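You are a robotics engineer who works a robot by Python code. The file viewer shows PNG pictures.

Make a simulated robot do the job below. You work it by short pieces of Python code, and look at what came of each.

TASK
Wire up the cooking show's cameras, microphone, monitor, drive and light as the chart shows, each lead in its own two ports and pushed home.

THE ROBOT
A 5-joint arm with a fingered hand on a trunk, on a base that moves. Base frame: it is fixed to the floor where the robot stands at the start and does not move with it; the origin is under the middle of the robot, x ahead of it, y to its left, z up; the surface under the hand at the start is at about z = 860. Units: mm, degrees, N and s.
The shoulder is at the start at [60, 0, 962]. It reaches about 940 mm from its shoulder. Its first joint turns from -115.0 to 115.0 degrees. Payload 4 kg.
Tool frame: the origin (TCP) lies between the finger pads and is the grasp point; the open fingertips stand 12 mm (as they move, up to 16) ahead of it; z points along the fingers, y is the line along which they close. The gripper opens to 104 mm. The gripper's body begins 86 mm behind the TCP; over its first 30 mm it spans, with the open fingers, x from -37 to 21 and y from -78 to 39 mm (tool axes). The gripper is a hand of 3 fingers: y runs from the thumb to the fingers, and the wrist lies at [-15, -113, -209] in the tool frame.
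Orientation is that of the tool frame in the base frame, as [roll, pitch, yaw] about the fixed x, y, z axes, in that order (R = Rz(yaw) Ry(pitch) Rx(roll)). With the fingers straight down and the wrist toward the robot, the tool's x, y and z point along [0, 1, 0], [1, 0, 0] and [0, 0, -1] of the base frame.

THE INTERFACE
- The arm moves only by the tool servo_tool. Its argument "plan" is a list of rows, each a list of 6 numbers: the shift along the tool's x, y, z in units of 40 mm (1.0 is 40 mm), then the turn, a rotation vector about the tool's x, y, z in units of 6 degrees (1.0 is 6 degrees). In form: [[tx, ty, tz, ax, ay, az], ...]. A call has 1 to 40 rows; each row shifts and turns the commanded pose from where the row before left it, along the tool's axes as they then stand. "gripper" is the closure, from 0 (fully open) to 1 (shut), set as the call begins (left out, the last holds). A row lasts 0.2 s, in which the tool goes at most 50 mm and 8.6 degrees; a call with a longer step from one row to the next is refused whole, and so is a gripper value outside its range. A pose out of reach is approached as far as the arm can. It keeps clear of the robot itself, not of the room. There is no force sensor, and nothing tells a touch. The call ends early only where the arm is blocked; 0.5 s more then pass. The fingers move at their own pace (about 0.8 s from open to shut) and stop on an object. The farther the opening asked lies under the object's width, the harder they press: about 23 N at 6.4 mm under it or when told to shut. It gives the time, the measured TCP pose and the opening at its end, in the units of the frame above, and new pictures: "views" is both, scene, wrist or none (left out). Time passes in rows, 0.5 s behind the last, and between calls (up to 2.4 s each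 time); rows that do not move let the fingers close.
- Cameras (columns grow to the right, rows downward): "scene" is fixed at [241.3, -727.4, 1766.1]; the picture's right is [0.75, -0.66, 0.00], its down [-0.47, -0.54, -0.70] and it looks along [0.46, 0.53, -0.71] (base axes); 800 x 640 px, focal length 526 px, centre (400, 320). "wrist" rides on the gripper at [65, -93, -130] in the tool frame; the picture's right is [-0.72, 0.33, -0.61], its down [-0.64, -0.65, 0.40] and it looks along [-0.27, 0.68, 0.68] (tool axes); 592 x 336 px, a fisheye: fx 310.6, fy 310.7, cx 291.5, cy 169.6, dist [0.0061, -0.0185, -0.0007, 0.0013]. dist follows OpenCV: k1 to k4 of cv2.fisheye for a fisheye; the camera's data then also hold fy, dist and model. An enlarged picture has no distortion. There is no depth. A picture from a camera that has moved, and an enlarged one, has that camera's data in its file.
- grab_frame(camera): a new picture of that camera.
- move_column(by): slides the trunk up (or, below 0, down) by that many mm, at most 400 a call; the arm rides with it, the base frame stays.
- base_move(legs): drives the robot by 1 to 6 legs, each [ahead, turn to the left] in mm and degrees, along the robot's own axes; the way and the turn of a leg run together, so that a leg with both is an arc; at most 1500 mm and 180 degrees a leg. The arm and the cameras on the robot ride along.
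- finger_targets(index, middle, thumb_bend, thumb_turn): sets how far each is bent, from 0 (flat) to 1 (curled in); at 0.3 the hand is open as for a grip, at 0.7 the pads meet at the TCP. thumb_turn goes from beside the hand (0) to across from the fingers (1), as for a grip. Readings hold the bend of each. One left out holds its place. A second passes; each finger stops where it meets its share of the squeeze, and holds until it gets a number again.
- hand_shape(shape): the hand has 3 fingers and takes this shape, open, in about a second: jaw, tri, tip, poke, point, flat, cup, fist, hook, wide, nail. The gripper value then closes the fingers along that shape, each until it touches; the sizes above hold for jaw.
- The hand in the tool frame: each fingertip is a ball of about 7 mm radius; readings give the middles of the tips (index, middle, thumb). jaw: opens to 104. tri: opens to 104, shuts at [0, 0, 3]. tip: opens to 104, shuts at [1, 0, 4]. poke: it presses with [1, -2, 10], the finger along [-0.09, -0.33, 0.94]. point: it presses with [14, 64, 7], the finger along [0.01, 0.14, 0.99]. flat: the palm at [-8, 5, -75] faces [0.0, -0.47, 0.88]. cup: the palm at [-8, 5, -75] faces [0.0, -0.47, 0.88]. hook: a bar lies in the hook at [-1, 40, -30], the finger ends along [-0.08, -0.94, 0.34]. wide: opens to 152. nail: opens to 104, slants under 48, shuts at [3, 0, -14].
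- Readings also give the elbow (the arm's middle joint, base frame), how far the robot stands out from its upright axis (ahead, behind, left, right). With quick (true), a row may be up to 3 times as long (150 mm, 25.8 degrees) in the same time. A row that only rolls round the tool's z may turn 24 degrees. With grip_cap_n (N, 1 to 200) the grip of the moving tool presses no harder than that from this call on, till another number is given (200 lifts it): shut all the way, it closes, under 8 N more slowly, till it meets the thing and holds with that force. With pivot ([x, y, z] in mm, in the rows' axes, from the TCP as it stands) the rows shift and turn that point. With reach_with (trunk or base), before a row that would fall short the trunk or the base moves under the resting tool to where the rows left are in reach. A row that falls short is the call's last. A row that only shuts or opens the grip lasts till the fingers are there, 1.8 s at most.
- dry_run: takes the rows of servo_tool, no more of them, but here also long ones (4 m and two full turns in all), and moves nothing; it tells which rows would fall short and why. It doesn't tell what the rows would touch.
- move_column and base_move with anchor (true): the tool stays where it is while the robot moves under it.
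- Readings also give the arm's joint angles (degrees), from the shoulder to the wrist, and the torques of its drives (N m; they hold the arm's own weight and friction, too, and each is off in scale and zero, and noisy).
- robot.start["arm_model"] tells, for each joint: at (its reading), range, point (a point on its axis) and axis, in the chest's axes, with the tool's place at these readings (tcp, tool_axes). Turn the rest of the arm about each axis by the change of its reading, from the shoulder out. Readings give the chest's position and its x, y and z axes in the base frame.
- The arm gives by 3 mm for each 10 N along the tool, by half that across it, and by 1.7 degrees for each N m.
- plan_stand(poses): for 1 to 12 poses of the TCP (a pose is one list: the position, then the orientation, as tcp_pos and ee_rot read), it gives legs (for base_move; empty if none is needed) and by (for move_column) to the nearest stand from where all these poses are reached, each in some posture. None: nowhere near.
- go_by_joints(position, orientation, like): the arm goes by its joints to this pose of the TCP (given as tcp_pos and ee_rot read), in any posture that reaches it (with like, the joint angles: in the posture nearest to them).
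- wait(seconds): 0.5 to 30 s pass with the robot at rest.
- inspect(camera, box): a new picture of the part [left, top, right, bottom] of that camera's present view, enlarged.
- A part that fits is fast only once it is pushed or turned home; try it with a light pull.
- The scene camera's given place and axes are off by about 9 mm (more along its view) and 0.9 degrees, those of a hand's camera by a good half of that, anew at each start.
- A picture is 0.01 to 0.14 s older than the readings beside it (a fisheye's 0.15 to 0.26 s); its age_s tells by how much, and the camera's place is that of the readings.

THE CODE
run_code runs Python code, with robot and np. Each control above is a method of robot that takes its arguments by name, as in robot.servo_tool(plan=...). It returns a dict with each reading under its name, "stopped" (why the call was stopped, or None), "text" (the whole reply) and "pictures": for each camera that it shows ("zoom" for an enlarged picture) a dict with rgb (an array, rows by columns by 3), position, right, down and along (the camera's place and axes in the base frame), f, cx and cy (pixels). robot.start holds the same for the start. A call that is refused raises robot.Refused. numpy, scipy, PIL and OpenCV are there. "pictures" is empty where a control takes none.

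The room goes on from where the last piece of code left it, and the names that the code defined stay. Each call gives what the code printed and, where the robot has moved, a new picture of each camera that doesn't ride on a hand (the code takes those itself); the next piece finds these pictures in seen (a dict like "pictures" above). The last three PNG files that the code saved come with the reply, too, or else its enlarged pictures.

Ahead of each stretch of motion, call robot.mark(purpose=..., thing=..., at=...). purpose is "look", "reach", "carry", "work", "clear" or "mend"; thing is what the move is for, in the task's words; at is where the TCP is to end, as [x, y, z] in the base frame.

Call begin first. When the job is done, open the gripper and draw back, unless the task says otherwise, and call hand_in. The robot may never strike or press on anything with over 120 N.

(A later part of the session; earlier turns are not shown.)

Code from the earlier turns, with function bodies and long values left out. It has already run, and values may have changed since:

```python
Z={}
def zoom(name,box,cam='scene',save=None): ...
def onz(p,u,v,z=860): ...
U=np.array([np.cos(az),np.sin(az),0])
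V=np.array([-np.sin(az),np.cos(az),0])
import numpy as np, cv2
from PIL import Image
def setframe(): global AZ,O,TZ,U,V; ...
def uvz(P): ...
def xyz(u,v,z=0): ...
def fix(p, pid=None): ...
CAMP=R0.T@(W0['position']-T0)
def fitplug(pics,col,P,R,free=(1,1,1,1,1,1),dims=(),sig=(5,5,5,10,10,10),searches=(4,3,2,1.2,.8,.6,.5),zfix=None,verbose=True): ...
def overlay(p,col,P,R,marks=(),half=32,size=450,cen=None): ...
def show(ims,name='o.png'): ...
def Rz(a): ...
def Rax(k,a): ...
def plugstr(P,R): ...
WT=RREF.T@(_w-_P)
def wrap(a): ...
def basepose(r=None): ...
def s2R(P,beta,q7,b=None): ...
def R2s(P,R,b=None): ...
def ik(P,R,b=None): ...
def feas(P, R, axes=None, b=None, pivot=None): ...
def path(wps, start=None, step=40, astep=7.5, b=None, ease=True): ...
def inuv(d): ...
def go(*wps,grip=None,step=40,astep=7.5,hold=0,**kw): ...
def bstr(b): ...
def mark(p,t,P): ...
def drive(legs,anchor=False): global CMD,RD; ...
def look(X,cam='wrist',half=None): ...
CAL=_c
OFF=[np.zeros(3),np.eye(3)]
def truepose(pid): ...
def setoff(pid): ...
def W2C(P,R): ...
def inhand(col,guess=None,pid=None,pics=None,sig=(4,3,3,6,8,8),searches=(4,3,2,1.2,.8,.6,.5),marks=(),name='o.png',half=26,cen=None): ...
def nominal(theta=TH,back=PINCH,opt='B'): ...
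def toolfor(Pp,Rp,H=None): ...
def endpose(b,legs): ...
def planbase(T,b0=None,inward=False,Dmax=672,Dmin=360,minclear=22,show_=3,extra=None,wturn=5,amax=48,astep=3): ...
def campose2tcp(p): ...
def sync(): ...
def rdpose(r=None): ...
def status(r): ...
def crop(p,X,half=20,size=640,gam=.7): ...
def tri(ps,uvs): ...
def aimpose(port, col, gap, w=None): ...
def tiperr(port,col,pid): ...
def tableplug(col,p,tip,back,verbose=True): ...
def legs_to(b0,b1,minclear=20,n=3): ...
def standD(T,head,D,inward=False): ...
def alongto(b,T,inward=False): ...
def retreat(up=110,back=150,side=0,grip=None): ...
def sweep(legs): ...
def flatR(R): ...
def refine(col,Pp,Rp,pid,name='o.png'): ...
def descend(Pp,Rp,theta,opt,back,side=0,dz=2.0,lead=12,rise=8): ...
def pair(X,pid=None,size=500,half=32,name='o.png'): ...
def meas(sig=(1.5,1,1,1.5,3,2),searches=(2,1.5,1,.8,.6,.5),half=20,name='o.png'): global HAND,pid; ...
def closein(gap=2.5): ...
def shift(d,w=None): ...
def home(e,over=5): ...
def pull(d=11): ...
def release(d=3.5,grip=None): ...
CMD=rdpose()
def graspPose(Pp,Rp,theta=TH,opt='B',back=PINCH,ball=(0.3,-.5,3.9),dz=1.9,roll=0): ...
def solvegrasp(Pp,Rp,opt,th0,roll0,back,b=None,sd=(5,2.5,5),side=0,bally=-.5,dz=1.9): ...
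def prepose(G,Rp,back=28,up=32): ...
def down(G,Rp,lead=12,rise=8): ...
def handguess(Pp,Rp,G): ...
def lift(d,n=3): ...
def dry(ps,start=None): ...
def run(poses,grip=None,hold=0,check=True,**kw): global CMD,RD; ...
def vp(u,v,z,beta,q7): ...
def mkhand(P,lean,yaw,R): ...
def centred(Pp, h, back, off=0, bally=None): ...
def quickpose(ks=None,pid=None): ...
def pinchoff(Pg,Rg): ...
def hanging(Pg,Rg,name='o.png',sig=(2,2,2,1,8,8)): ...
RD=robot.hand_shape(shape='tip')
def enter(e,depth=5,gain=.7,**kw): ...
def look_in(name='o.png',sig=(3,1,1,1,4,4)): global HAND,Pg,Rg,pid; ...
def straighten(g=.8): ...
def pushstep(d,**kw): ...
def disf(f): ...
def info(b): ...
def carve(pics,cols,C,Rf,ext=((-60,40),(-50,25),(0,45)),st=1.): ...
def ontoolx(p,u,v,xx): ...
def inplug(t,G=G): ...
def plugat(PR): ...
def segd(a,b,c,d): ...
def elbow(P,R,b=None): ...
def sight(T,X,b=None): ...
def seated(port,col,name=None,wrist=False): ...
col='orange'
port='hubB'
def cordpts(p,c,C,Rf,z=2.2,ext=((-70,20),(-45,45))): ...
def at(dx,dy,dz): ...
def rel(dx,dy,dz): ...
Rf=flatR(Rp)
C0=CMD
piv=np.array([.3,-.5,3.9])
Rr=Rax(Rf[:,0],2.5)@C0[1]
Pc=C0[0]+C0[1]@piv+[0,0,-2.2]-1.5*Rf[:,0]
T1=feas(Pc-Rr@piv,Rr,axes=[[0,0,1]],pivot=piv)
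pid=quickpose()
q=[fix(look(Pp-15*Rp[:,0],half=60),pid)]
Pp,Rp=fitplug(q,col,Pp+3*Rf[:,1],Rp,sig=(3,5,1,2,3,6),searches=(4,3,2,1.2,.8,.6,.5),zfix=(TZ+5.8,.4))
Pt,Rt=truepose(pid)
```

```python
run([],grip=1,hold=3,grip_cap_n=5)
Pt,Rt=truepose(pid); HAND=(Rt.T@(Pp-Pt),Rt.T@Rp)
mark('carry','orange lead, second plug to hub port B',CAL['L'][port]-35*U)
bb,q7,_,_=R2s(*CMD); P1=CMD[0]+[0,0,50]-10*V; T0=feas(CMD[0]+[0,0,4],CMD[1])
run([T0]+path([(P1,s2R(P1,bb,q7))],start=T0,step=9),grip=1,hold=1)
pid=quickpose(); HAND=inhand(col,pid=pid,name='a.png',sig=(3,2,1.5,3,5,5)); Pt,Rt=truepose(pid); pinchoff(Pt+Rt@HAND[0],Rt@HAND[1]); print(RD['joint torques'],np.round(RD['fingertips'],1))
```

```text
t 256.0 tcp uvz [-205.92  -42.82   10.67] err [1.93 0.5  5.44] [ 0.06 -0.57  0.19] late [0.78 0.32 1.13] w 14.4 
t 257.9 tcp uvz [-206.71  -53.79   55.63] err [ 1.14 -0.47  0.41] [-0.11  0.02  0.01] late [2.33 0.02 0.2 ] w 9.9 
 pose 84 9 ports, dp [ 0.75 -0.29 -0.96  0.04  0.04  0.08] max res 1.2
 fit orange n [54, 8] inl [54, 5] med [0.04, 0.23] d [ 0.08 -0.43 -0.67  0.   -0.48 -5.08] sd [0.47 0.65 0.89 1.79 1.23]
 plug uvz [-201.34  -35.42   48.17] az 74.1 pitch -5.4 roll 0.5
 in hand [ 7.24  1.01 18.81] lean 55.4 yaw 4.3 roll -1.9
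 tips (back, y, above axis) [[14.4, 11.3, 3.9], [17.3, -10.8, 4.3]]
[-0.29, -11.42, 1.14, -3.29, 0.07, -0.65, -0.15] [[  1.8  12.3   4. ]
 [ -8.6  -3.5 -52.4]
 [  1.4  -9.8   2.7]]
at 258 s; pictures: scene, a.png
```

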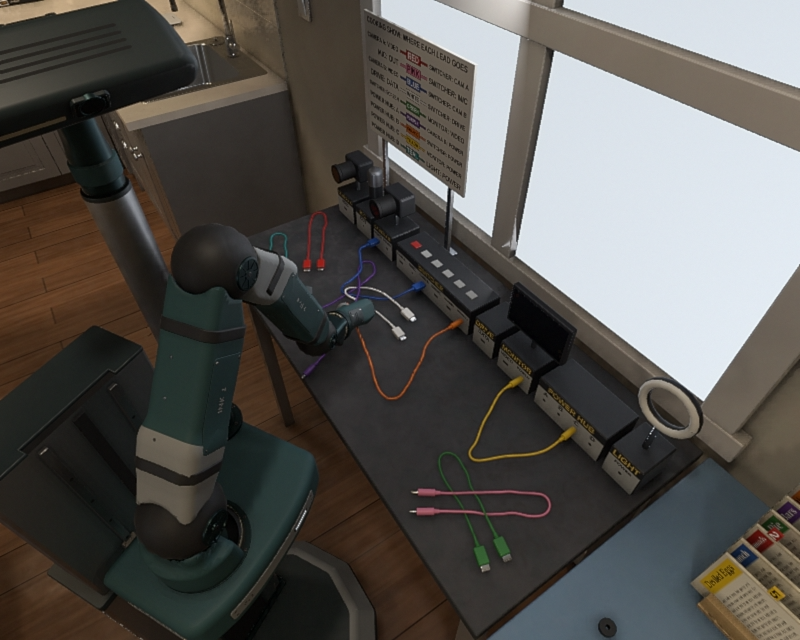

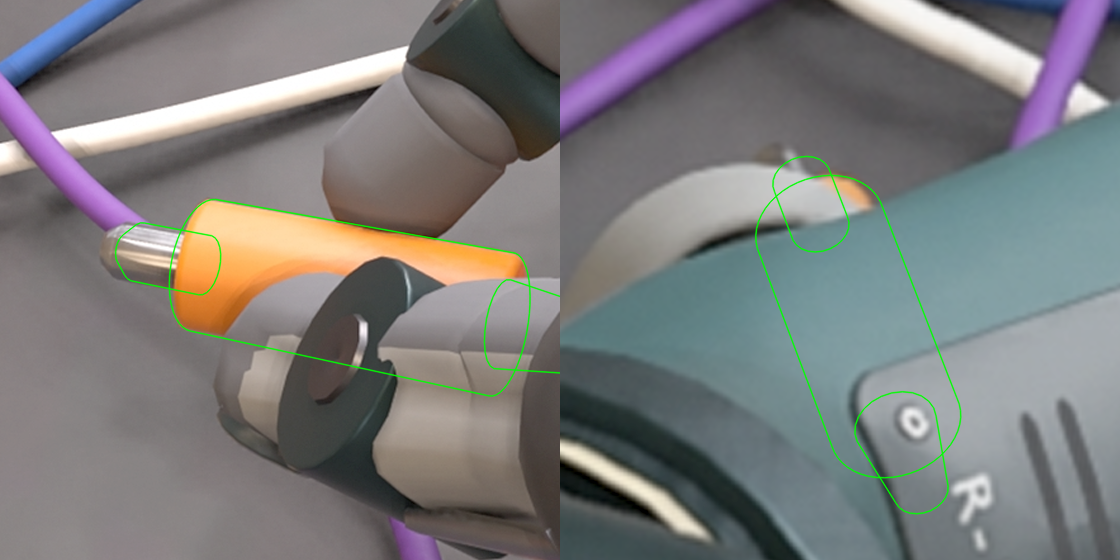

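```python
CAPS=[('idx1',(.5,11,4),(1,19,-9),7.3),('idx2',(1,19,-9),(2,32,-29),8.3),('idx3',(2,34,-31),(5,28,-72),9.5),
('mid1',(-9,-3,-55),(-10,3,-35),7.5),('mid2',(-10,3,-35),(-10,30,-37),8.3),('mid3',(-10,33,-39),(-11,28,-75),9.5),
('th1',(0,-11,3),(0,-24,-13),9),('th2',(0,-24,-13),(0,-40,-55),10),('th3',(0,-42,-60),(0,-40,-90),17)]
def nbclear(T,nb,flat=False,verbose=True):
    X=CAL['L'][nb]; out={}
    segs={'body':[(X+s*V,X-30*U+s*V,6.1) for s in ((-3.4,3.4) if flat else (0,))],'boot':[(X-30*U,X-40*U,3.5)],'cord':[(X-40*U,X-80*U-[0,0,6],2.2)]}
    for k,ss in segs.items():
        out[k]=min((round(segd(T[0]+T[1]@np.array(a,float),T[0]+T[1]@np.array(b,float),c,d)-r-r2,1),n) for n,a,b,r in CAPS for c,d,r2 in ss)
    out['table']=min((round(uvz(T[0]+T[1]@np.array(p,float))[2]-r,1),n) for n,a,b,r in CAPS for p in(a,b))
    return out
T=toolfor(CAL['L'][port],Rz(AZ))
for dv in (0,100,200,300,400):
    b1=basepose(); b1[:2]+=dv*V[:2]; T_=feas(*T,axes=[U,.03*V,[0,0,.03]],b=b1,pivot=HAND[0]); print(dv,ik(*T_,b1)['D'],plugat(T_)[-10:],nbclear(T_,'hubC'))
```

```text
0 459  roll 36.5 {'body': (np.float64(-6.4), 'idx2'), 'boot': (np.float64(-8.4), 'idx2'), 'cord': (np.float64(-9.4), 'mid3'), 'table': (np.float64(13.8), 'mid3')}
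100 480  roll 26.7 {'body': (np.float64(-6.8), 'idx2'), 'boot': (np.float64(-8.3), 'idx2'), 'cord': (np.float64(-10.3), 'mid3'), 'table': (np.float64(20.8), 'mid3')}
200 512  roll 16.2 {'body': (np.float64(-2.6), 'idx2'), 'boot': (np.float64(-1.3), 'idx2'), 'cord': (np.float64(-3.1), 'mid3'), 'table': (np.float64(23.2), 'idx1')}
300 552 0 roll 4.4 {'body': (np.float64(3.6), 'idx2'), 'boot': (np.float64(5.9), 'idx2'), 'cord': (np.float64(5.0), 'mid3'), 'table': (np.float64(25.6), 'idx1')}
400 600 roll -10.2 {'body': (np.float64(10.9), 'idx2'), 'boot': (np.float64(13.6), 'idx2'), 'cord': (np.float64(14.8), 'mid3'), 'table': (np.float64(23.7), 'th1')}
at 258 s; pictures: none, as the robot has not moved
```

```python
legs=[(-330,-52)]; b1=endpose(basepose(),legs); T_=feas(*T,axes=[U,.03*V,[0,0,.03]],b=b1,pivot=HAND[0]); print(bstr(b1),ik(*T_,b1),plugat(T_)[-10:],nbclear(T_,'hubC')); sweep(legs)
drive(legs); OFF[0]*=0;OFF[1]=np.eye(3)
pid=quickpose(); HAND=inhand(col,pid=pid,name='a.png',sig=(3,2,1.5,3,5,5)); Pt,Rt=truepose(pid); pinchoff(Pt+Rt@HAND[0],Rt@HAND[1]); print(RD['joint torques'],np.round(RD['fingertips'],1))
```

```text
u -708 v -43 head -112.0 z 1075 {'ok': True, 'q': array([-78.82,  62.09,  64.67,  -3.66,  77.4 ]), 'D': 626, 'beta': np.float64(56.9), 'eps': np.float64(0.0)} 0 roll 8.7 {'body': (np.float64(1.3), 'idx2'), 'boot': (np.float64(3.4), 'idx2'), 'cord': (np.float64(2.1), 'mid3'), 'table': (np.float64(24.7), 'idx1')}
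 sweep [[-208.0, -53.0, 55.0], [-169.0, -138.0, 55.0], [-171.0, -230.0, 55.0]]
t 261.1 planned u -708 v -43 head -112.0 z 1075 | got u -716 v -43 head -109.1 z 1075 | clear 168 tcp [-169.83 -205.32   55.26] 
 pose 85 10 ports, dp [ 0.29  0.81  0.7   0.   -0.03  0.12] max res 0.4
 fit orange n [3, 0] inl [1, 0] med [0.31, None] d [ 0.2   1.6  -0.48  0.   -1.35 -2.51] sd [2.99 1.12 1.41 4.89 4.6 ]
 plug uvz [-152.87 -194.91   49.31] az 22.4 pitch -4.1 roll 0.3
 in hand [ 7.25  0.09 19.1 ] lean 54.0 yaw 6.8 roll -2.0
 tips (back, y, above axis) [[14.8, 5.7, 3.2], [18.0, -3.9, 3.5]]
[-0.15, -11.57, 1.37, -2.99, 0.05, -0.65, -0.12] [[  0.7   5.8   4.6]
 [ -9.   -4.  -54.8]
 [ -0.3  -3.8   2.7]]
at 261 s; pictures: scene, a.png
```

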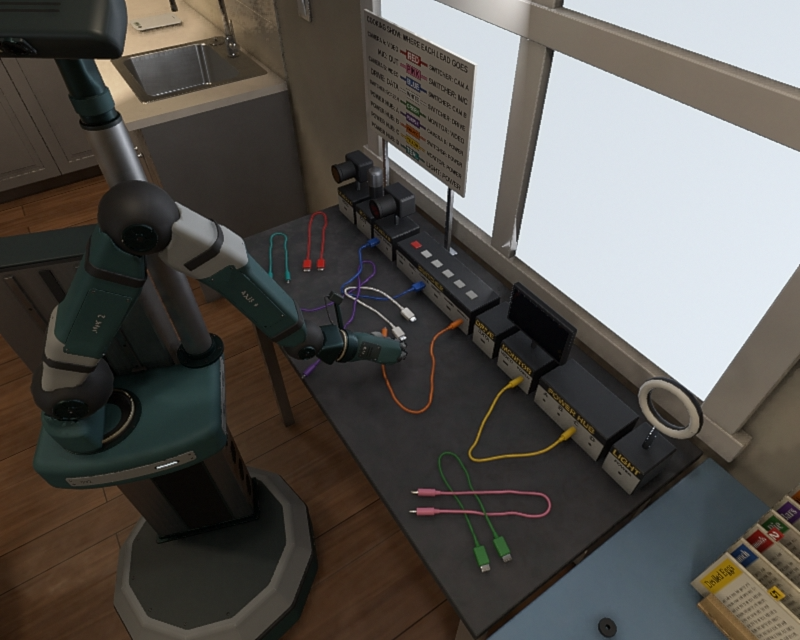

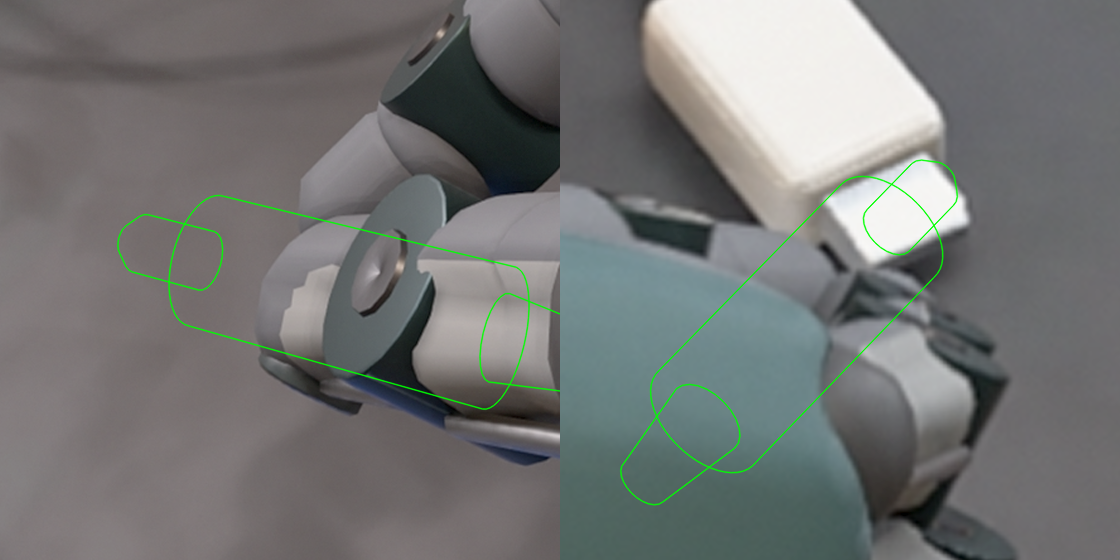

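```python
zoom('k',[335,295,485,415]); Image.fromarray(Z['k']['rgb']).resize((1200,960),Image.LANCZOS).save('k.png')
sync(); Image.fromarray(Z['full']['rgb']).resize((1184,672),Image.LANCZOS).save('b.png')
```

```text
at 261 s; pictures: k.png, b.png
```

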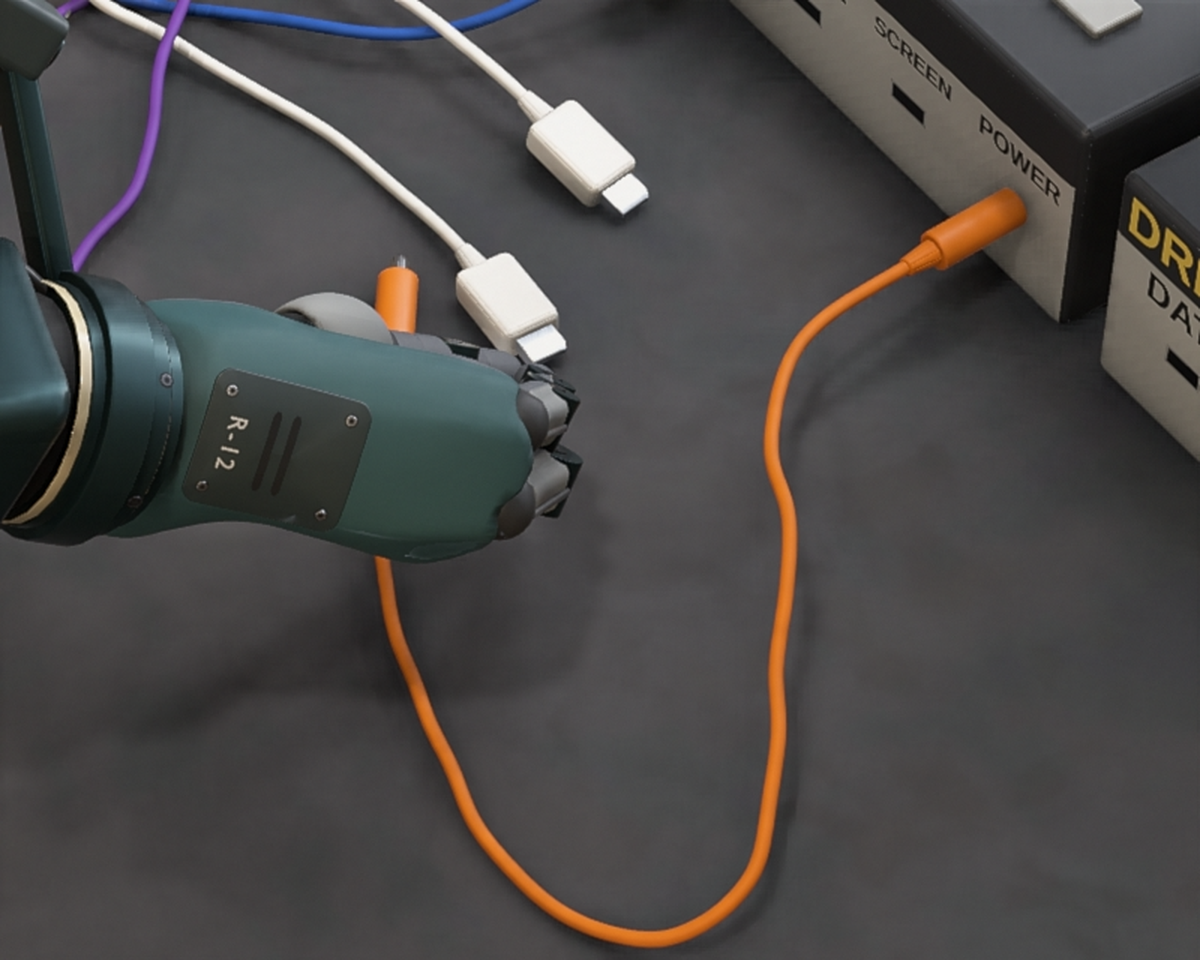

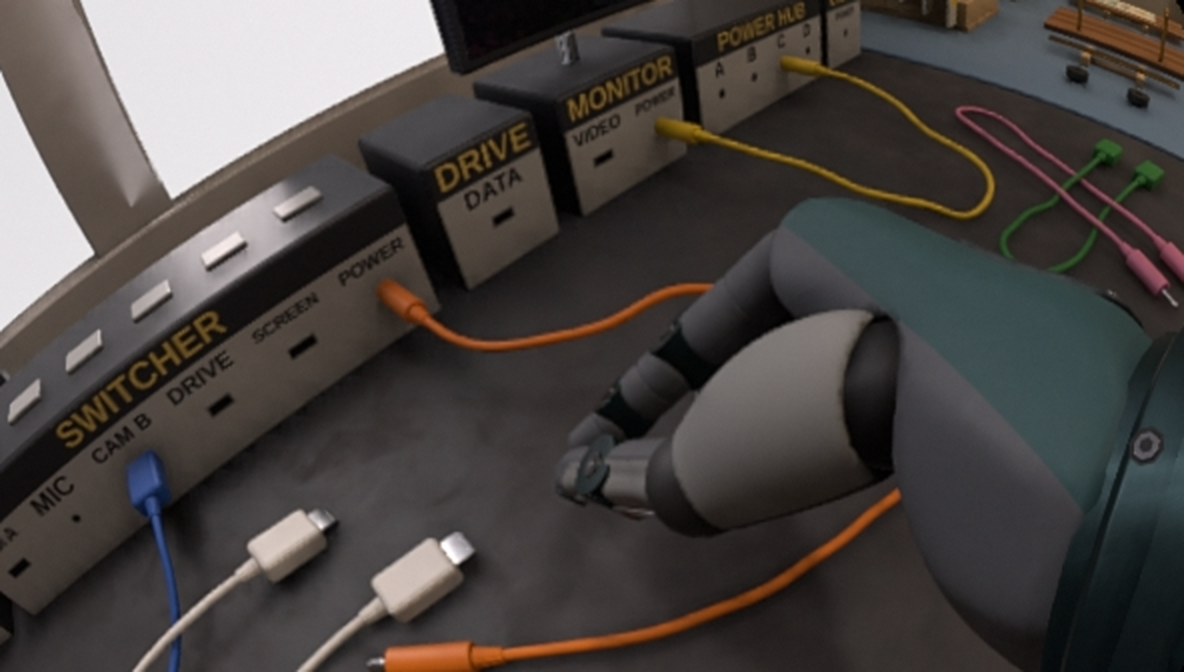

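```python
p=fix(Z['k']); t0=onz(p,400/1.5,258/1.5,TZ+6); t1=onz(p,397/1.5,330/1.5,TZ+6); print(uvz(t0),uvz(t1))
Rq=Rz(np.degrees(np.arctan2(*(t0-t1)[1::-1]))); Pq=t0-8*Rq[:,0]
q=[fix(look(Pq-15*Rq[:,0],half=45),pid),fix(look(Pq,'scene'))]
Pp,Rp=fitplug(q,col,Pq,Rq,sig=(3,3,1,2,3,5),searches=(4,3,2,1.2,.8,.6,.5),zfix=(TZ+5.6,.5)); print(plugstr(Pp,Rp)); show([overlay(a,col,Pp,Rp,size=400) for a in q],'a.png')
def onTable(C,phi,th,opt,dz,b=None):
    piv=np.array([.3,-.5,3.9]); C=np.array([C[0],C[1],TZ+5.4]); return feas(*W2C(*graspPose(C,Rz(AZ+phi),th,opt,0,dz=dz)),axes=[[0,0,1]],pivot=piv,b=b)
def handphi(T,opt): y=T[1][:,1]*(1 if opt=='B' else -1); return wrap(np.degrees(np.arctan2(y[1],y[0]))+90-AZ)
C=Pp-18*Rp[:,0]
for th in (20,25,30): T=onTable(C,58,th,'B',2); print(th,handphi(T,'B'),ik(*T))
for c,th,ph in (((-230,-175),5,75),((-280,-230),-10,90),((-305,-270),-20,105)):
    T=onTable(xyz(*c,0),ph,th,'B',2); print(c,th,handphi(T,'B'),ik(*T),uvz(T[0]+T[1]@CAMP).round())
```

```text
[-145.17 -110.      6.  ] [-161.07 -133.4     6.  ]
 fit orange n [77, 51] inl [72, 49] med [0.06, 0.06] d [-0.33  0.48 -0.41  0.   -0.53 -1.22] sd [0.13 0.08 0.22 1.24 0.46]
uvz [-149.98 -116.8     5.73] az 54.6 pitch 0.5 roll 0.0
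20 59.1682064419295 {'ok': True, 'q': array([-102.7 ,   32.42,  114.97,   -8.76,   31.17]), 'D': 436, 'beta': np.float64(41.4), 'eps': np.float64(-0.0)}
25 54.03656492723459 {'ok': True, 'q': array([-102.44,   32.45,  117.11,  -13.2 ,   37.77]), 'D': 426, 'beta': np.float64(43.6), 'eps': np.float64(0.0)}
30 49.560290214536394 {'ok': True, 'q': array([-102.24,   32.73,  119.28,  -18.25,   43.81]), 'D': 415, 'beta': np.float64(46.2), 'eps': np.float64(-0.0)}
(-230, -175) 5 72.62261053852262 {'ok': True, 'q': array([-98.33,  25.75, 123.49,  -6.53,   8.27]), 'D': 395, 'beta': np.float64(37.3), 'eps': np.float64(0.0)} [-304.  -98.  147.]
(-280, -230) -10 86.53580476945604 {'ok': True, 'q': array([-92.67,  21.69, 130.47, -10.3 , -16.33]), 'D': 359, 'beta': np.float64(38.1), 'eps': np.float64(0.0)} [-368. -139.  129.]
(-305, -270) -20 93.65193443314308 {'ok': True, 'q': array([-88.35,  20.46, 134.81, -16.64, -31.17]), 'D': 336, 'beta': np.float64(41.4), 'eps': np.float64(0.0)} [-405. -171.  112.]
at 261 s; pictures: a.png
```

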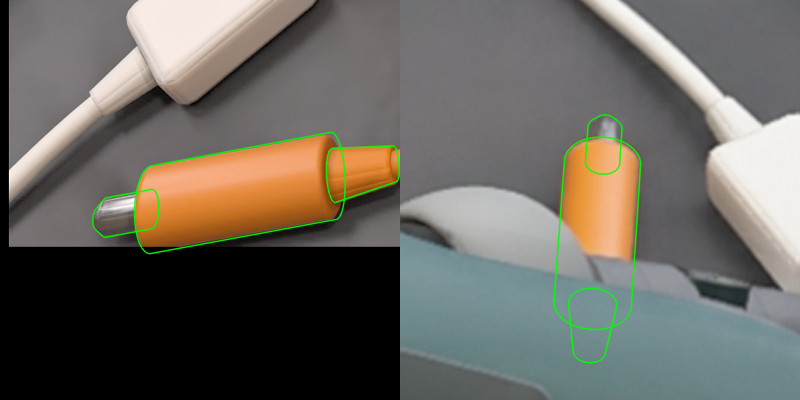

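```python
Rf=flatR(Rp); setoff(pid); OFF[0]=xyz(2,0,1.5)-xyz(0,0,0); OFF[1]=np.eye(3)
G=onTable(Pp-20*Rf[:,0]+2*Rf[:,1],55,24,'B',2.2)
mark('mend','orange lead, second plug slipped: turn it on the table for the firm grip',xyz(-305,-270,8))
ps=path([feas(G[0]+[0,0,36]-8*Rf[:,0],G[1]),G],step=18)
print(dry(ps))
run(ps,grip=.83,hold=2,grip_cap_n=4)
pid=quickpose(); pinchoff(Pp,Rp); print(RD['joint torques'],np.round(RD['fingertips'],1))
pair(Pp-15*Rp[:,0],pid,size=500,half=40,name='a.png')
```

```text
off [0.17 0.84 0.7 ] [ 0.   -0.03  0.12]
every row is in reach
t 263.6 tcp uvz [-167.18 -133.56   12.78] err [-1.31  0.19  3.24] [0.04 0.03 0.09] late [ 2.39 -0.63  0.75] w 16.5 
 pose 86 11 ports, dp [ 1.16 -0.83  0.2  -0.03  0.   -0.06] max res 0.7
 tips (back, y, above axis) [[22.0, 12.8, 3.9], [22.2, -18.6, 4.6]]
[-2.24, -9.58, 1.36, -2.57, 0.06, -0.04, -0.14] [[ -0.3  15.8   3.8]
 [ -8.7  -4.2 -46.6]
 [  0.  -15.6   3.1]]
at 264 s; pictures: scene, a.png
```

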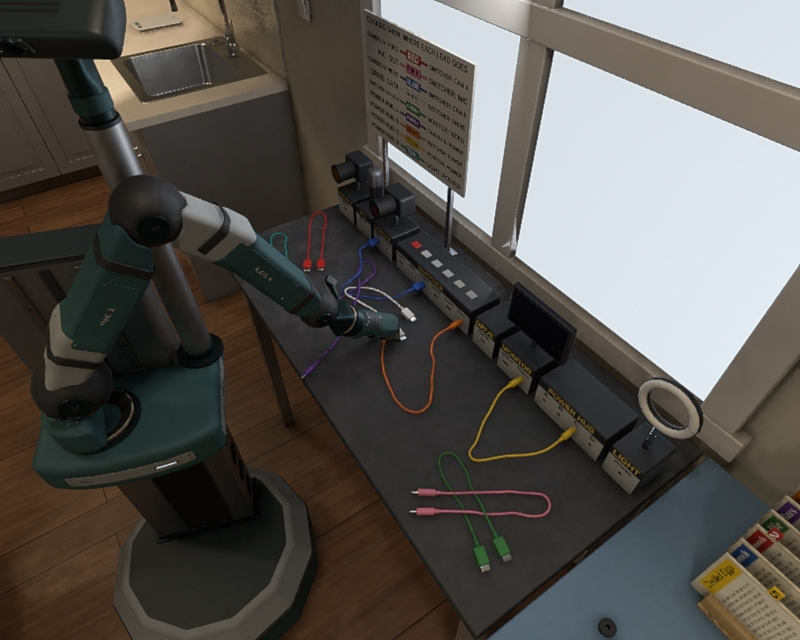

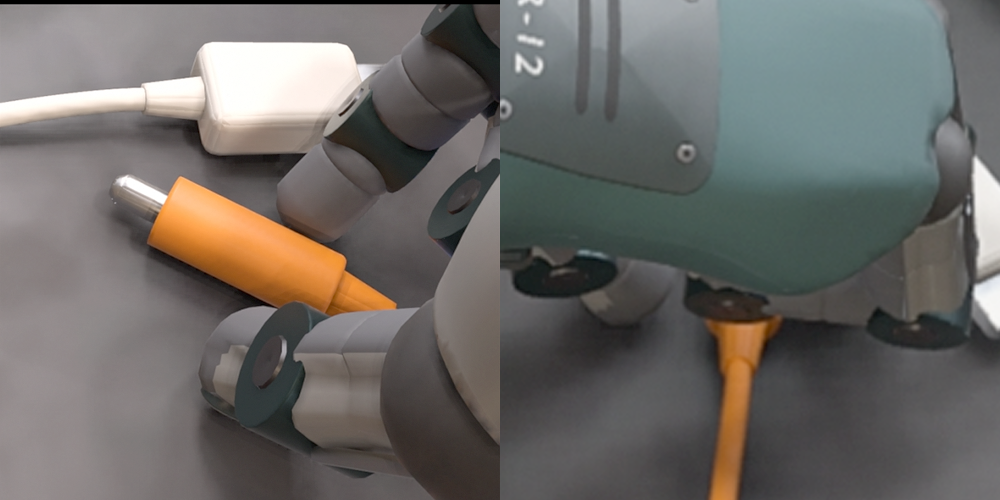

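```python
run([],grip=.9,hold=2,grip_cap_n=4)
wp=[onTable(xyz(-230,-172,0),75,5,'B',2.8),onTable(xyz(-278,-222,0),90,-10,'B',2.4),onTable(xyz(-300,-265,0),100,-20,'B',2.0)]
run(path(wp,step=16,astep=5),hold=1)
pid=quickpose(); print(RD['joint torques'],np.round(RD['fingertips'],1))
pair(CMD[0],pid,size=500,half=45,name='a.png')
```

```text
t 264.8 tcp uvz [-166.81 -131.87   12.85] err [-0.94  1.88  3.31] [0.02 0.15 0.12] late [1.75 1.72 0.11] w 13.7 
t 268.3 tcp uvz [-300.83 -259.8    10.88] err [0.75 4.11 1.21] [ 0.04 -0.29  0.05] late [ 0.34  0.16 -0.56] w 10.3 
 pose 87 2 ports, dp [ 0.54  0.78  0.8   0.04 -0.07  0.06] max res 0.2
[1.74, -6.84, 1.17, -1.23, 0.06, 0.3, -0.18] [[  1.   11.2   3.8]
 [ -8.1  -3.6 -54.7]
 [  0.3 -11.    3.5]]
at 268 s; pictures: scene, a.png
```

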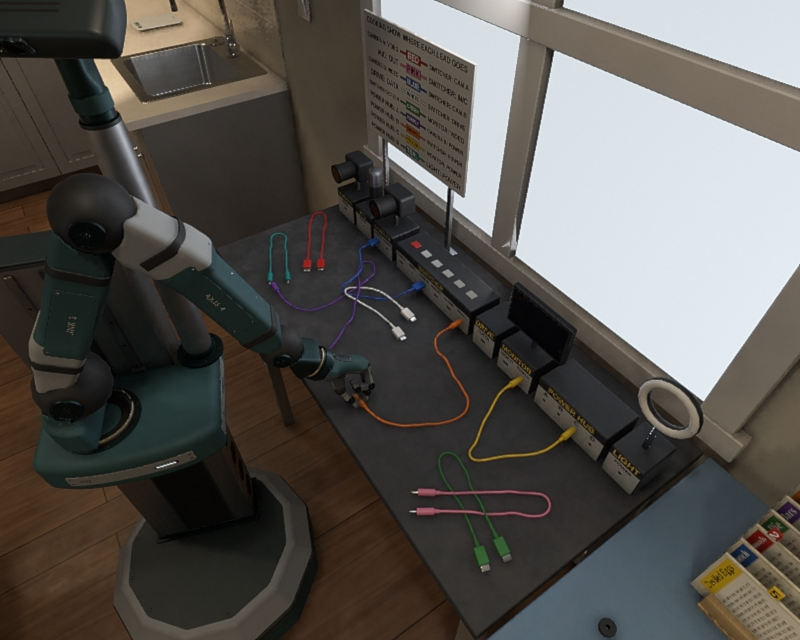

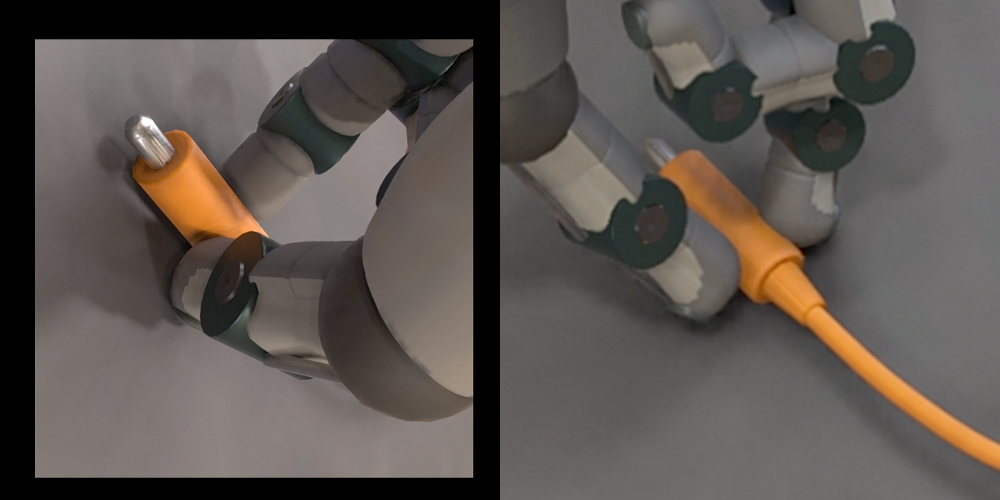

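```python
run([CMD],grip=.76,hold=1,grip_cap_n=10)
bb,q7,_,_=R2s(*CMD); P1=CMD[0]+[0,0,22]; P2=xyz(-270,-235,70)
go((P1,s2R(P1,bb,q7)),(P2,s2R(P2,22,-5)),step=25)
pz=look(xyz(-305,-255,6),'scene',half=40); Image.fromarray(pz['rgb']).save('a.png')
```

```text
t 269.8 tcp uvz [-302.59 -260.91   10.67] err [-1.01  3.    1.01] [-0.1  -0.16  0.03] late [0.43 0.95 0.14] w 26.5 
t 271.7 tcp uvz [-269.15 -233.35   69.94] err [ 0.85  1.65 -0.06] [-0.12 -0.01  0.09] late [ 0.93  0.71 -0.19] w 25.5
at 272 s; pictures: scene, a.png
```

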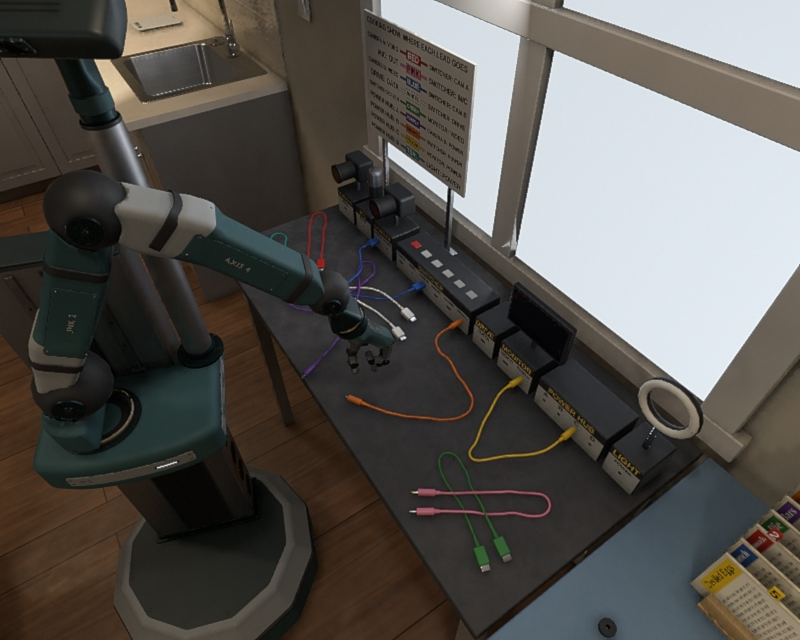

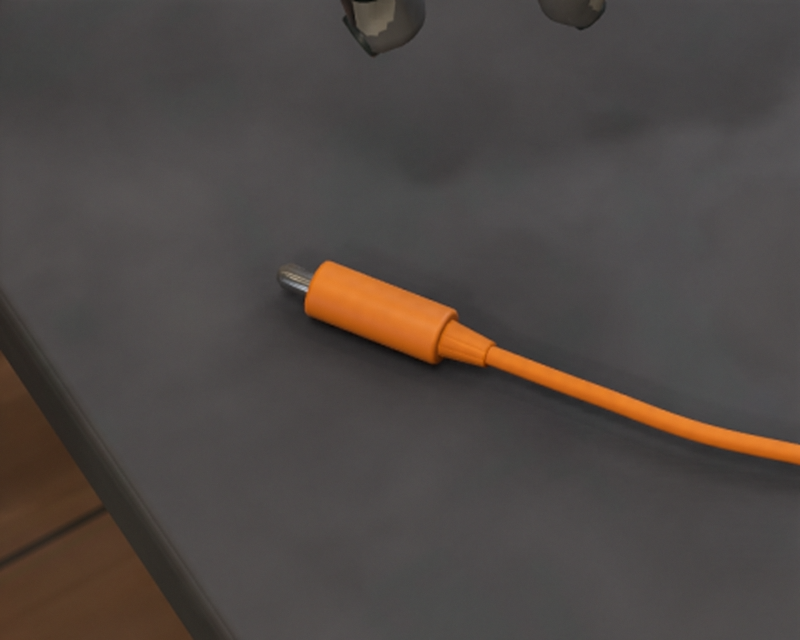

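```python
Pp,Rp=tableplug(col,pz,(280,274),(447,338))
OFF[0]*=0
G=graspPose(Pp,flatR(Rp),50,'A',19,dz=-.2); print(ik(*G),R2s(*G),uvz(G[0]+G[1]@WT),uvz(G[0]+G[1]@CAMP))
L=planbase(G,inward=True,show_=4,Dmax=680)
HAND=nominal(50,18,'A'); T=toolfor(CAL['L'][port],Rz(AZ))
for dv in (-250,-300,-350,-400,-500):
    b1=basepose(); b1[:2]+=dv*V[:2]; b1[2]=AZ-90; T_=feas(*T,axes=[U,.03*V,[0,0,.03]],b=b1,pivot=HAND[0]); print(dv,bstr(b1),ik(*T_,b1)['q'].round(),plugat(T_)[-10:],nbclear(T_,'hubC'))
```

```text
fit orange n [90] inl [90] med [0.09] d [ 0.31  0.    0.14  0.    3.1  -2.27] sd [0.14 0.18 0.3  1.36 0.83]
  orange uvz [-314.62 -236.6     5.33] az 119.7 pitch -3.1 roll -0.1
{'ok': False, 'q': array([-88.36,  67.18,  55.19, 116.64, 114.24]), 'D': 650, 'beta': np.float64(-59.0), 'eps': np.float64(-4.25)} (np.float64(-59.01748078970039), np.float64(114.24230557239798), np.float64(-4.248830181119305), np.float64(-29.29141418229441)) [-131.13 -330.39  153.97] [-152.99 -331.66   42.74]
  [[56.8, 13.0]] u -729 v -100 head -96.1 z 1075 clear 253 [-80.  63.  63. 113. 117.] 631
  [[57.0, 14.0]] u -728 v -100 head -95.1 z 1075 clear 253 [-79.  63.  64. 112. 117.] 629
  [[57.3, 15.0]] u -728 v -100 head -94.1 z 1075 clear 253 [-78.  63.  64. 112. 117.] 628
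  [[57.6, 16.0]] u -727 v -101 head -93.1 z 1075 clear 253 [-77.  62.  65. 112. 117.] 626
-250 u -716 v -294 head -90.0 z 1075 [ -80.   46.   87.    8. -138.] roll -57.4 {'body': (np.float64(23.0), 'th1'), 'boot': (np.float64(27.3), 'th1'), 'cord': (np.float64(32.5), 'th1'), 'table': (np.float64(4.9), 'idx3')}
-300 u -716 v -344 head -90.0 z 1075 [ -84.   45.   89.    8. -133.] roll -54.1 {'body': (np.float64(22.4), 'th1'), 'boot': (np.float64(26.8), 'th1'), 'cord': (np.float64(31.9), 'th1'), 'table': (np.float64(7.0), 'idx3')}
-350 u -716 v -394 head -90.0 z 1075 [ -88.   44.   90.    8. -128.] roll -50.9 {'body': (np.float64(21.9), 'th1'), 'boot': (np.float64(26.2), 'th1'), 'cord': (np.float64(31.2), 'th1'), 'table': (np.float64(9.3), 'idx3')}
-400 u -716 v -444 head -90.0 z 1075 [ -92.   44.   90.    9. -123.] roll -47.6 {'body': (np.float64(21.3), 'th1'), 'boot': (np.float64(25.6), 'th1'), 'cord': (np.float64(30.4), 'th1'), 'table': (np.float64(11.5), 'idx3')}
-500 u -716 v -544 head -90.0 z 1075 [-101.   45.   87.    9. -112.] roll -41.2 {'body': (np.float64(20.1), 'th1'), 'boot': (np.float64(24.2), 'th1'), 'cord': (np.float64(28.6), 'th1'), 'table': (np.float64(16.1), 'idx3')}
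at 272 s; pictures: none, as the robot has not moved
```

```python
b0=basepose(); cands=[]
for head in (-80,-86,-92):
    for D in (590,605,620):
        b1=standD(G,head,D,inward=True); print(head,D,bstr(b1),ik(*G,b1)['q'].round()); l=legs_to(b0,b1,n=1); cands.append(l[0])
```

```text
-80 590 u -706 v -111 head -80.0 z 1075 [-64.  57.  77. 106. 117.]
  [[0.0, 26.2], [67.8, 2.9]] clear 232
-80 605 u -721 v -107 head -80.0 z 1075 [-64.  59.  72. 108. 117.]
  [[0.0, 1.0], [63.7, 28.1]] clear 248
-80 620 u -735 v -103 head -80.0 z 1075 [-64.  61.  67. 111. 117.]
  [[61.8, 2.5], [0.0, 26.6]] clear 254
-86 590 u -700 v -111 head -86.0 z 1075 [-70.  57.  77. 106. 117.]
  [[0.0, 32.9], [68.2, 0.0], [0.0, -9.8]] clear 228
-86 605 u -714 v -107 head -86.0 z 1075 [-70.  59.  72. 108. 117.]
  [[0.0, 18.4], [62.2, 4.7]] clear 237
-86 620 u -729 v -102 head -86.0 z 1075 [-70.  61.  67. 111. 117.]
  [[59.5, 13.5], [0.0, 9.6]] clear 253
-92 590 u -694 v -111 head -92.0 z 1075 [-76.  57.  77. 106. 117.]
  [[0.0, 38.0], [69.9, 0.0], [0.0, -20.9]] clear 225
-92 605 u -708 v -106 head -92.0 z 1075 [-76.  59.  72. 108. 117.]
  [[0.0, 26.5], [62.5, 0.0], [0.0, -9.4]] clear 232
-92 620 u -723 v -102 head -92.0 z 1075 [-76.  61.  67. 111. 117.]
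  [[0.0, 8.4], [58.3, 8.7]] clear 244
at 272 s; pictures: none, as the robot has not moved
```

```python
mark('reach','orange lead, second plug',G[0]); legs=[(64,28)]; sweep(legs); drive(legs)
G,x=solvegrasp(Pp,Rp,'A',50.5,-1.5,19,dz=-.2,sd=(1.5,1,5))
Pre=prepose(G,Rp,18,30)
ps=path([vp(-270,-230,75,-35,85),Pre],step=36)
print(len(ps),[int(uvz(p+R@CAMP)[2]) for p,R in ps])
run(ps,grip=.78,hold=2)
pid=quickpose(); Pp,Rp=refine(col,Pp,Rp,pid,name='a.png'); setoff(pid); print(RD['joint torques'],np.round(RD['fingertips'],1))
```

```text
sweep [[-270.0, -235.0, 70.0], [-244.0, -153.0, 70.0], [-238.0, -66.0, 70.0]]
t 273.5 planned u -722 v -108 head -81.1 z 1075 | got u -721 v -106 head -80.9 z 1075 | clear 248 tcp [-237.32  -61.96   69.59] 
 grasp lean 50.5 roll -1.5 yaw -0.5 {'ok': True, 'q': array([-65.  ,  60.2 ,  70.27, 110.05, 117.6 ]), 'D': 611, 'beta': np.float64(-60.5), 'eps': np.float64(-0.0)} cam z 39
24 [220, 225, 229, 231, 233, 233, 232, 230, 227, 223, 218, 212, 205, 198, 190, 182, 171, 158, 142, 125, 108, 90, 73, 68]
t 278.8 tcp uvz [-297.99 -274.74   38.3 ] err [-2.68 -3.32  0.38] [ 0.02  0.12 -0.11] late [-0.36 -2.57 -0.74] w 20.7 
 pose 88 0 ports, dp [0. 0. 0. 0. 0. 0.] max res 0.0
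 fit orange n [79, 57] inl [58, 46] med [0.16, 0.19] d [-0.25  0.11  0.44  0.   -3.47  3.22] sd [0.16 0.07 0.05 0.32 0.36]
  orange uvz [-315.33 -237.27    6.69] az 122.9 pitch 0.4 roll 0.0
off [-2.68 -3.32  0.38] [ 0.04  0.12 -0.11]
[0.33, -16.41, 1.33, -3.92, 0.06, 0.67, -0.05] [[  0.5  17.5   4.4]
 [ -8.4  -5.2 -47.1]
 [ -0.2 -18.5   2.9]]
at 279 s; pictures: scene, a.png
```

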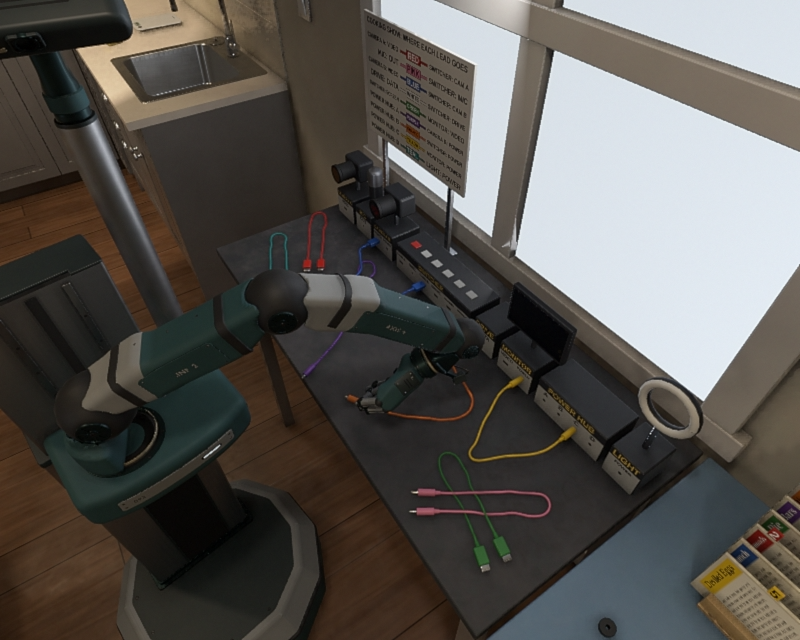

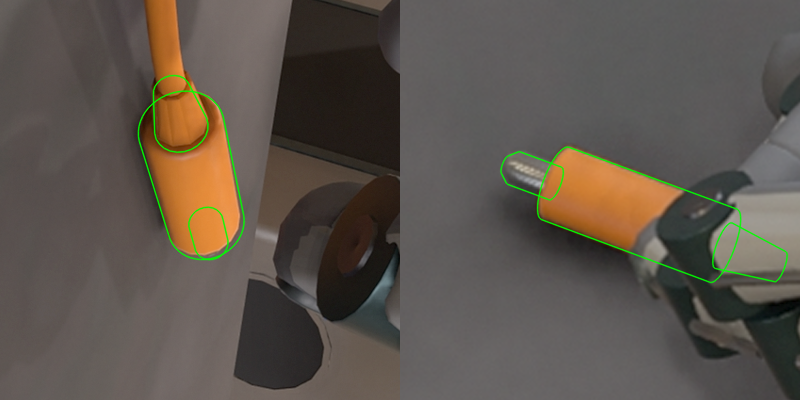

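```python
G,x=solvegrasp(Pp,Rz(-1)@Rp,'A',50.5,-1.5,19.5,dz=.2,sd=(1.5,1,5))
run(path([prepose(G,Rp,9,9),G],step=14),hold=2)
pid=quickpose(); print(RD['joint torques'],np.round(RD['fingertips'],1)); pinchoff(Pp,Rp)
run([],grip=1,hold=3,grip_cap_n=10)
pid=quickpose(); print(RD['joint torques'],np.round(RD['fingertips'],1),RD['bend'])
Pp,Rp=refine(col,Pp,Rp,pid,name='a.png'); pinchoff(Pp,Rp)
Pt,Rt=truepose(pid)
for t in RD['fingertips']: print(uvz(Pt+Rt@np.array(t)))
```

```text
grasp lean 50.6 roll -1.5 yaw -2.4 {'ok': True, 'q': array([-65.45,  60.52,  69.55, 110.36, 117.52]), 'D': 613, 'beta': np.float64(-60.4), 'eps': np.float64(-0.0)} cam z 39
t 280.5 tcp uvz [-303.35 -256.4     8.06] err [-2.02 -3.23  0.12] [-0.03  0.06 -0.07] late [-0.05 -1.18 -1.18] w 21.1 
 pose 89 0 ports, dp [0. 0. 0. 0. 0. 0.] max res 0.0
[-0.6, -15.16, 1.25, -2.88, 0.07, 0.06, -0.04] [[  0.7  17.1   3.5]
 [ -8.4  -5.2 -47.1]
 [ -1.8 -19.8   3.1]]
 tips (back, y, above axis) [[19.3, 16.2, -1.3], [20.2, -20.7, 0.9]]
t 281.8 tcp uvz [-304.   -256.63    9.87] err [-2.67 -3.46  1.92] [-0.12  0.49 -0.11] late [-0.13 -3.14 -0.07] w 2.5 
 pose 90 0 ports, dp [0. 0. 0. 0. 0. 0.] max res 0.0
[-1.55, -14.61, 1.24, -3.78, 0.08, -0.54, -0.01] [[  0.5  11.2   5.2]
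 [ -7.7  -4.6 -50.7]
 [ -1.  -10.    3.1]] [0.64, 0.95, 0.68, 1.0]
 fit orange n [39, 45] inl [35, 42] med [0.15, 0.18] d [ 0.5  -0.46 -0.37  0.   -0.65 -3.57] sd [0.17 0.09 0.1  0.54 0.63]
  orange uvz [-314.42 -236.11    6.49] az 119.3 pitch 1.0 roll 0.1
 tips (back, y, above axis) [[19.3, 12.4, -0.0], [19.9, -8.8, 2.5]]
[-315.67 -258.98    6.55]
[-282.02 -283.61   47.81]
[-296.83 -249.09    8.35]
at 282 s; pictures: scene, a.png
```

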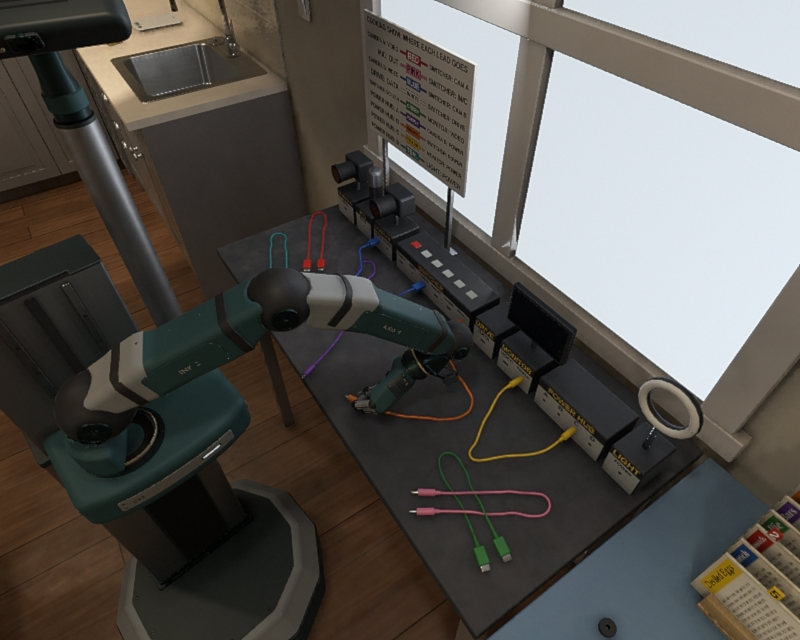

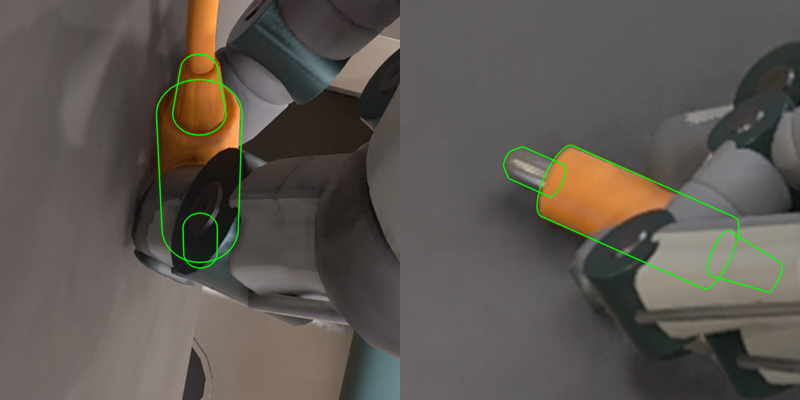

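```python
HAND=(Rt.T@(Pp-Pt),Rt.T@Rp); OFF[0]*=0; OFF[1]=np.eye(3)
mark('carry','orange lead, second plug to hub port B',CAL['L'][port]-35*U)
bb,q7,_,_=R2s(*CMD); P1=CMD[0]+[0,0,30]; T0=feas(CMD[0]+[0,0,2.5],CMD[1]); T1=(P1,s2R(P1,bb,q7))
ps=[T0]+path([T1],start=T0,step=9,ease=False)+path([vp(-285,-255,75,-22,80),vp(-260,-250,75,18,15),vp(-245,-245,62,42,-50)],start=T1,step=25,astep=8)
print(len(ps))
for q in ps[::4]+ps[-1:]: print(plugat(q),int(uvz(q[0]+q[1]@CAMP)[2]))
run(ps,grip=1,hold=1)
pid=quickpose(); HAND=inhand(col,pid=pid,name='a.png',sig=(3,2,1.5,3,5,5)); Pt,Rt=truepose(pid); pinchoff(Pt+Rt@HAND[0],Rt@HAND[1]); print(RD['joint torques'],np.round(RD['fingertips'],1))
```

```text
32
uvz [-311.76 -232.67    7.02] az 119.5 pitch 0.9 roll -0.4 41
uvz [-311.76 -232.67   34.52] az 119.5 pitch 0.9 roll -0.4 69
uvz [-305.48 -235.37   52.44] az 130.5 pitch -5.1 roll -24.8 139
uvz [-298.5  -240.11   63.72] az 147.2 pitch -19.3 roll -41.6 204
uvz [-289.5  -246.2    60.43] az 171.0 pitch -35.4 roll -39.7 233
uvz [-276.44 -253.75   55.88] az -153.4 pitch -48.1 roll -25.5 236
uvz [-261.7  -260.59   52.07] az -109.2 pitch -45.7 roll -12.8 214
uvz [-245.86 -264.07   50.58] az -76.1 pitch -30.2 roll -7.2 175
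uvz [-236.61 -263.88   51.32] az -61.9 pitch -18.5 roll -7.7 150
t 288.5 tcp uvz [-246.48 -246.95   63.05] err [-1.48 -1.95  1.05] [0.05 0.06 0.01] late [ 0.57 -0.26 -0.19] w 1.0 
 pose 91 2 ports, dp [ 0.28 -3.3   0.59  0.08 -0.06 -0.27] max res 2.9
 fit orange n [27, 64] inl [24, 61] med [0.05, 0.12] d [-3.23  0.45 -1.44  0.   -0.51 -0.54] sd [0.15 0.14 0.1  0.6  0.79]
 plug uvz [-238.93 -265.92   52.68] az -62.6 pitch -18.0 roll -7.8
 in hand [-8.91 -0.88 18.28] lean 130.9 yaw -0.7 roll 1.8
 tips (back, y, above axis) [[16.8, 10.9, 1.2], [17.9, -11.9, 3.4]]
[-0.56, -8.5, 1.43, -3.92, 0.07, -0.5, -0.1] [[  1.1  10.    4.9]
 [ -7.6  -2.1 -55.7]
 [  0.3 -12.8   2.4]]
at 289 s; pictures: scene, a.png
```

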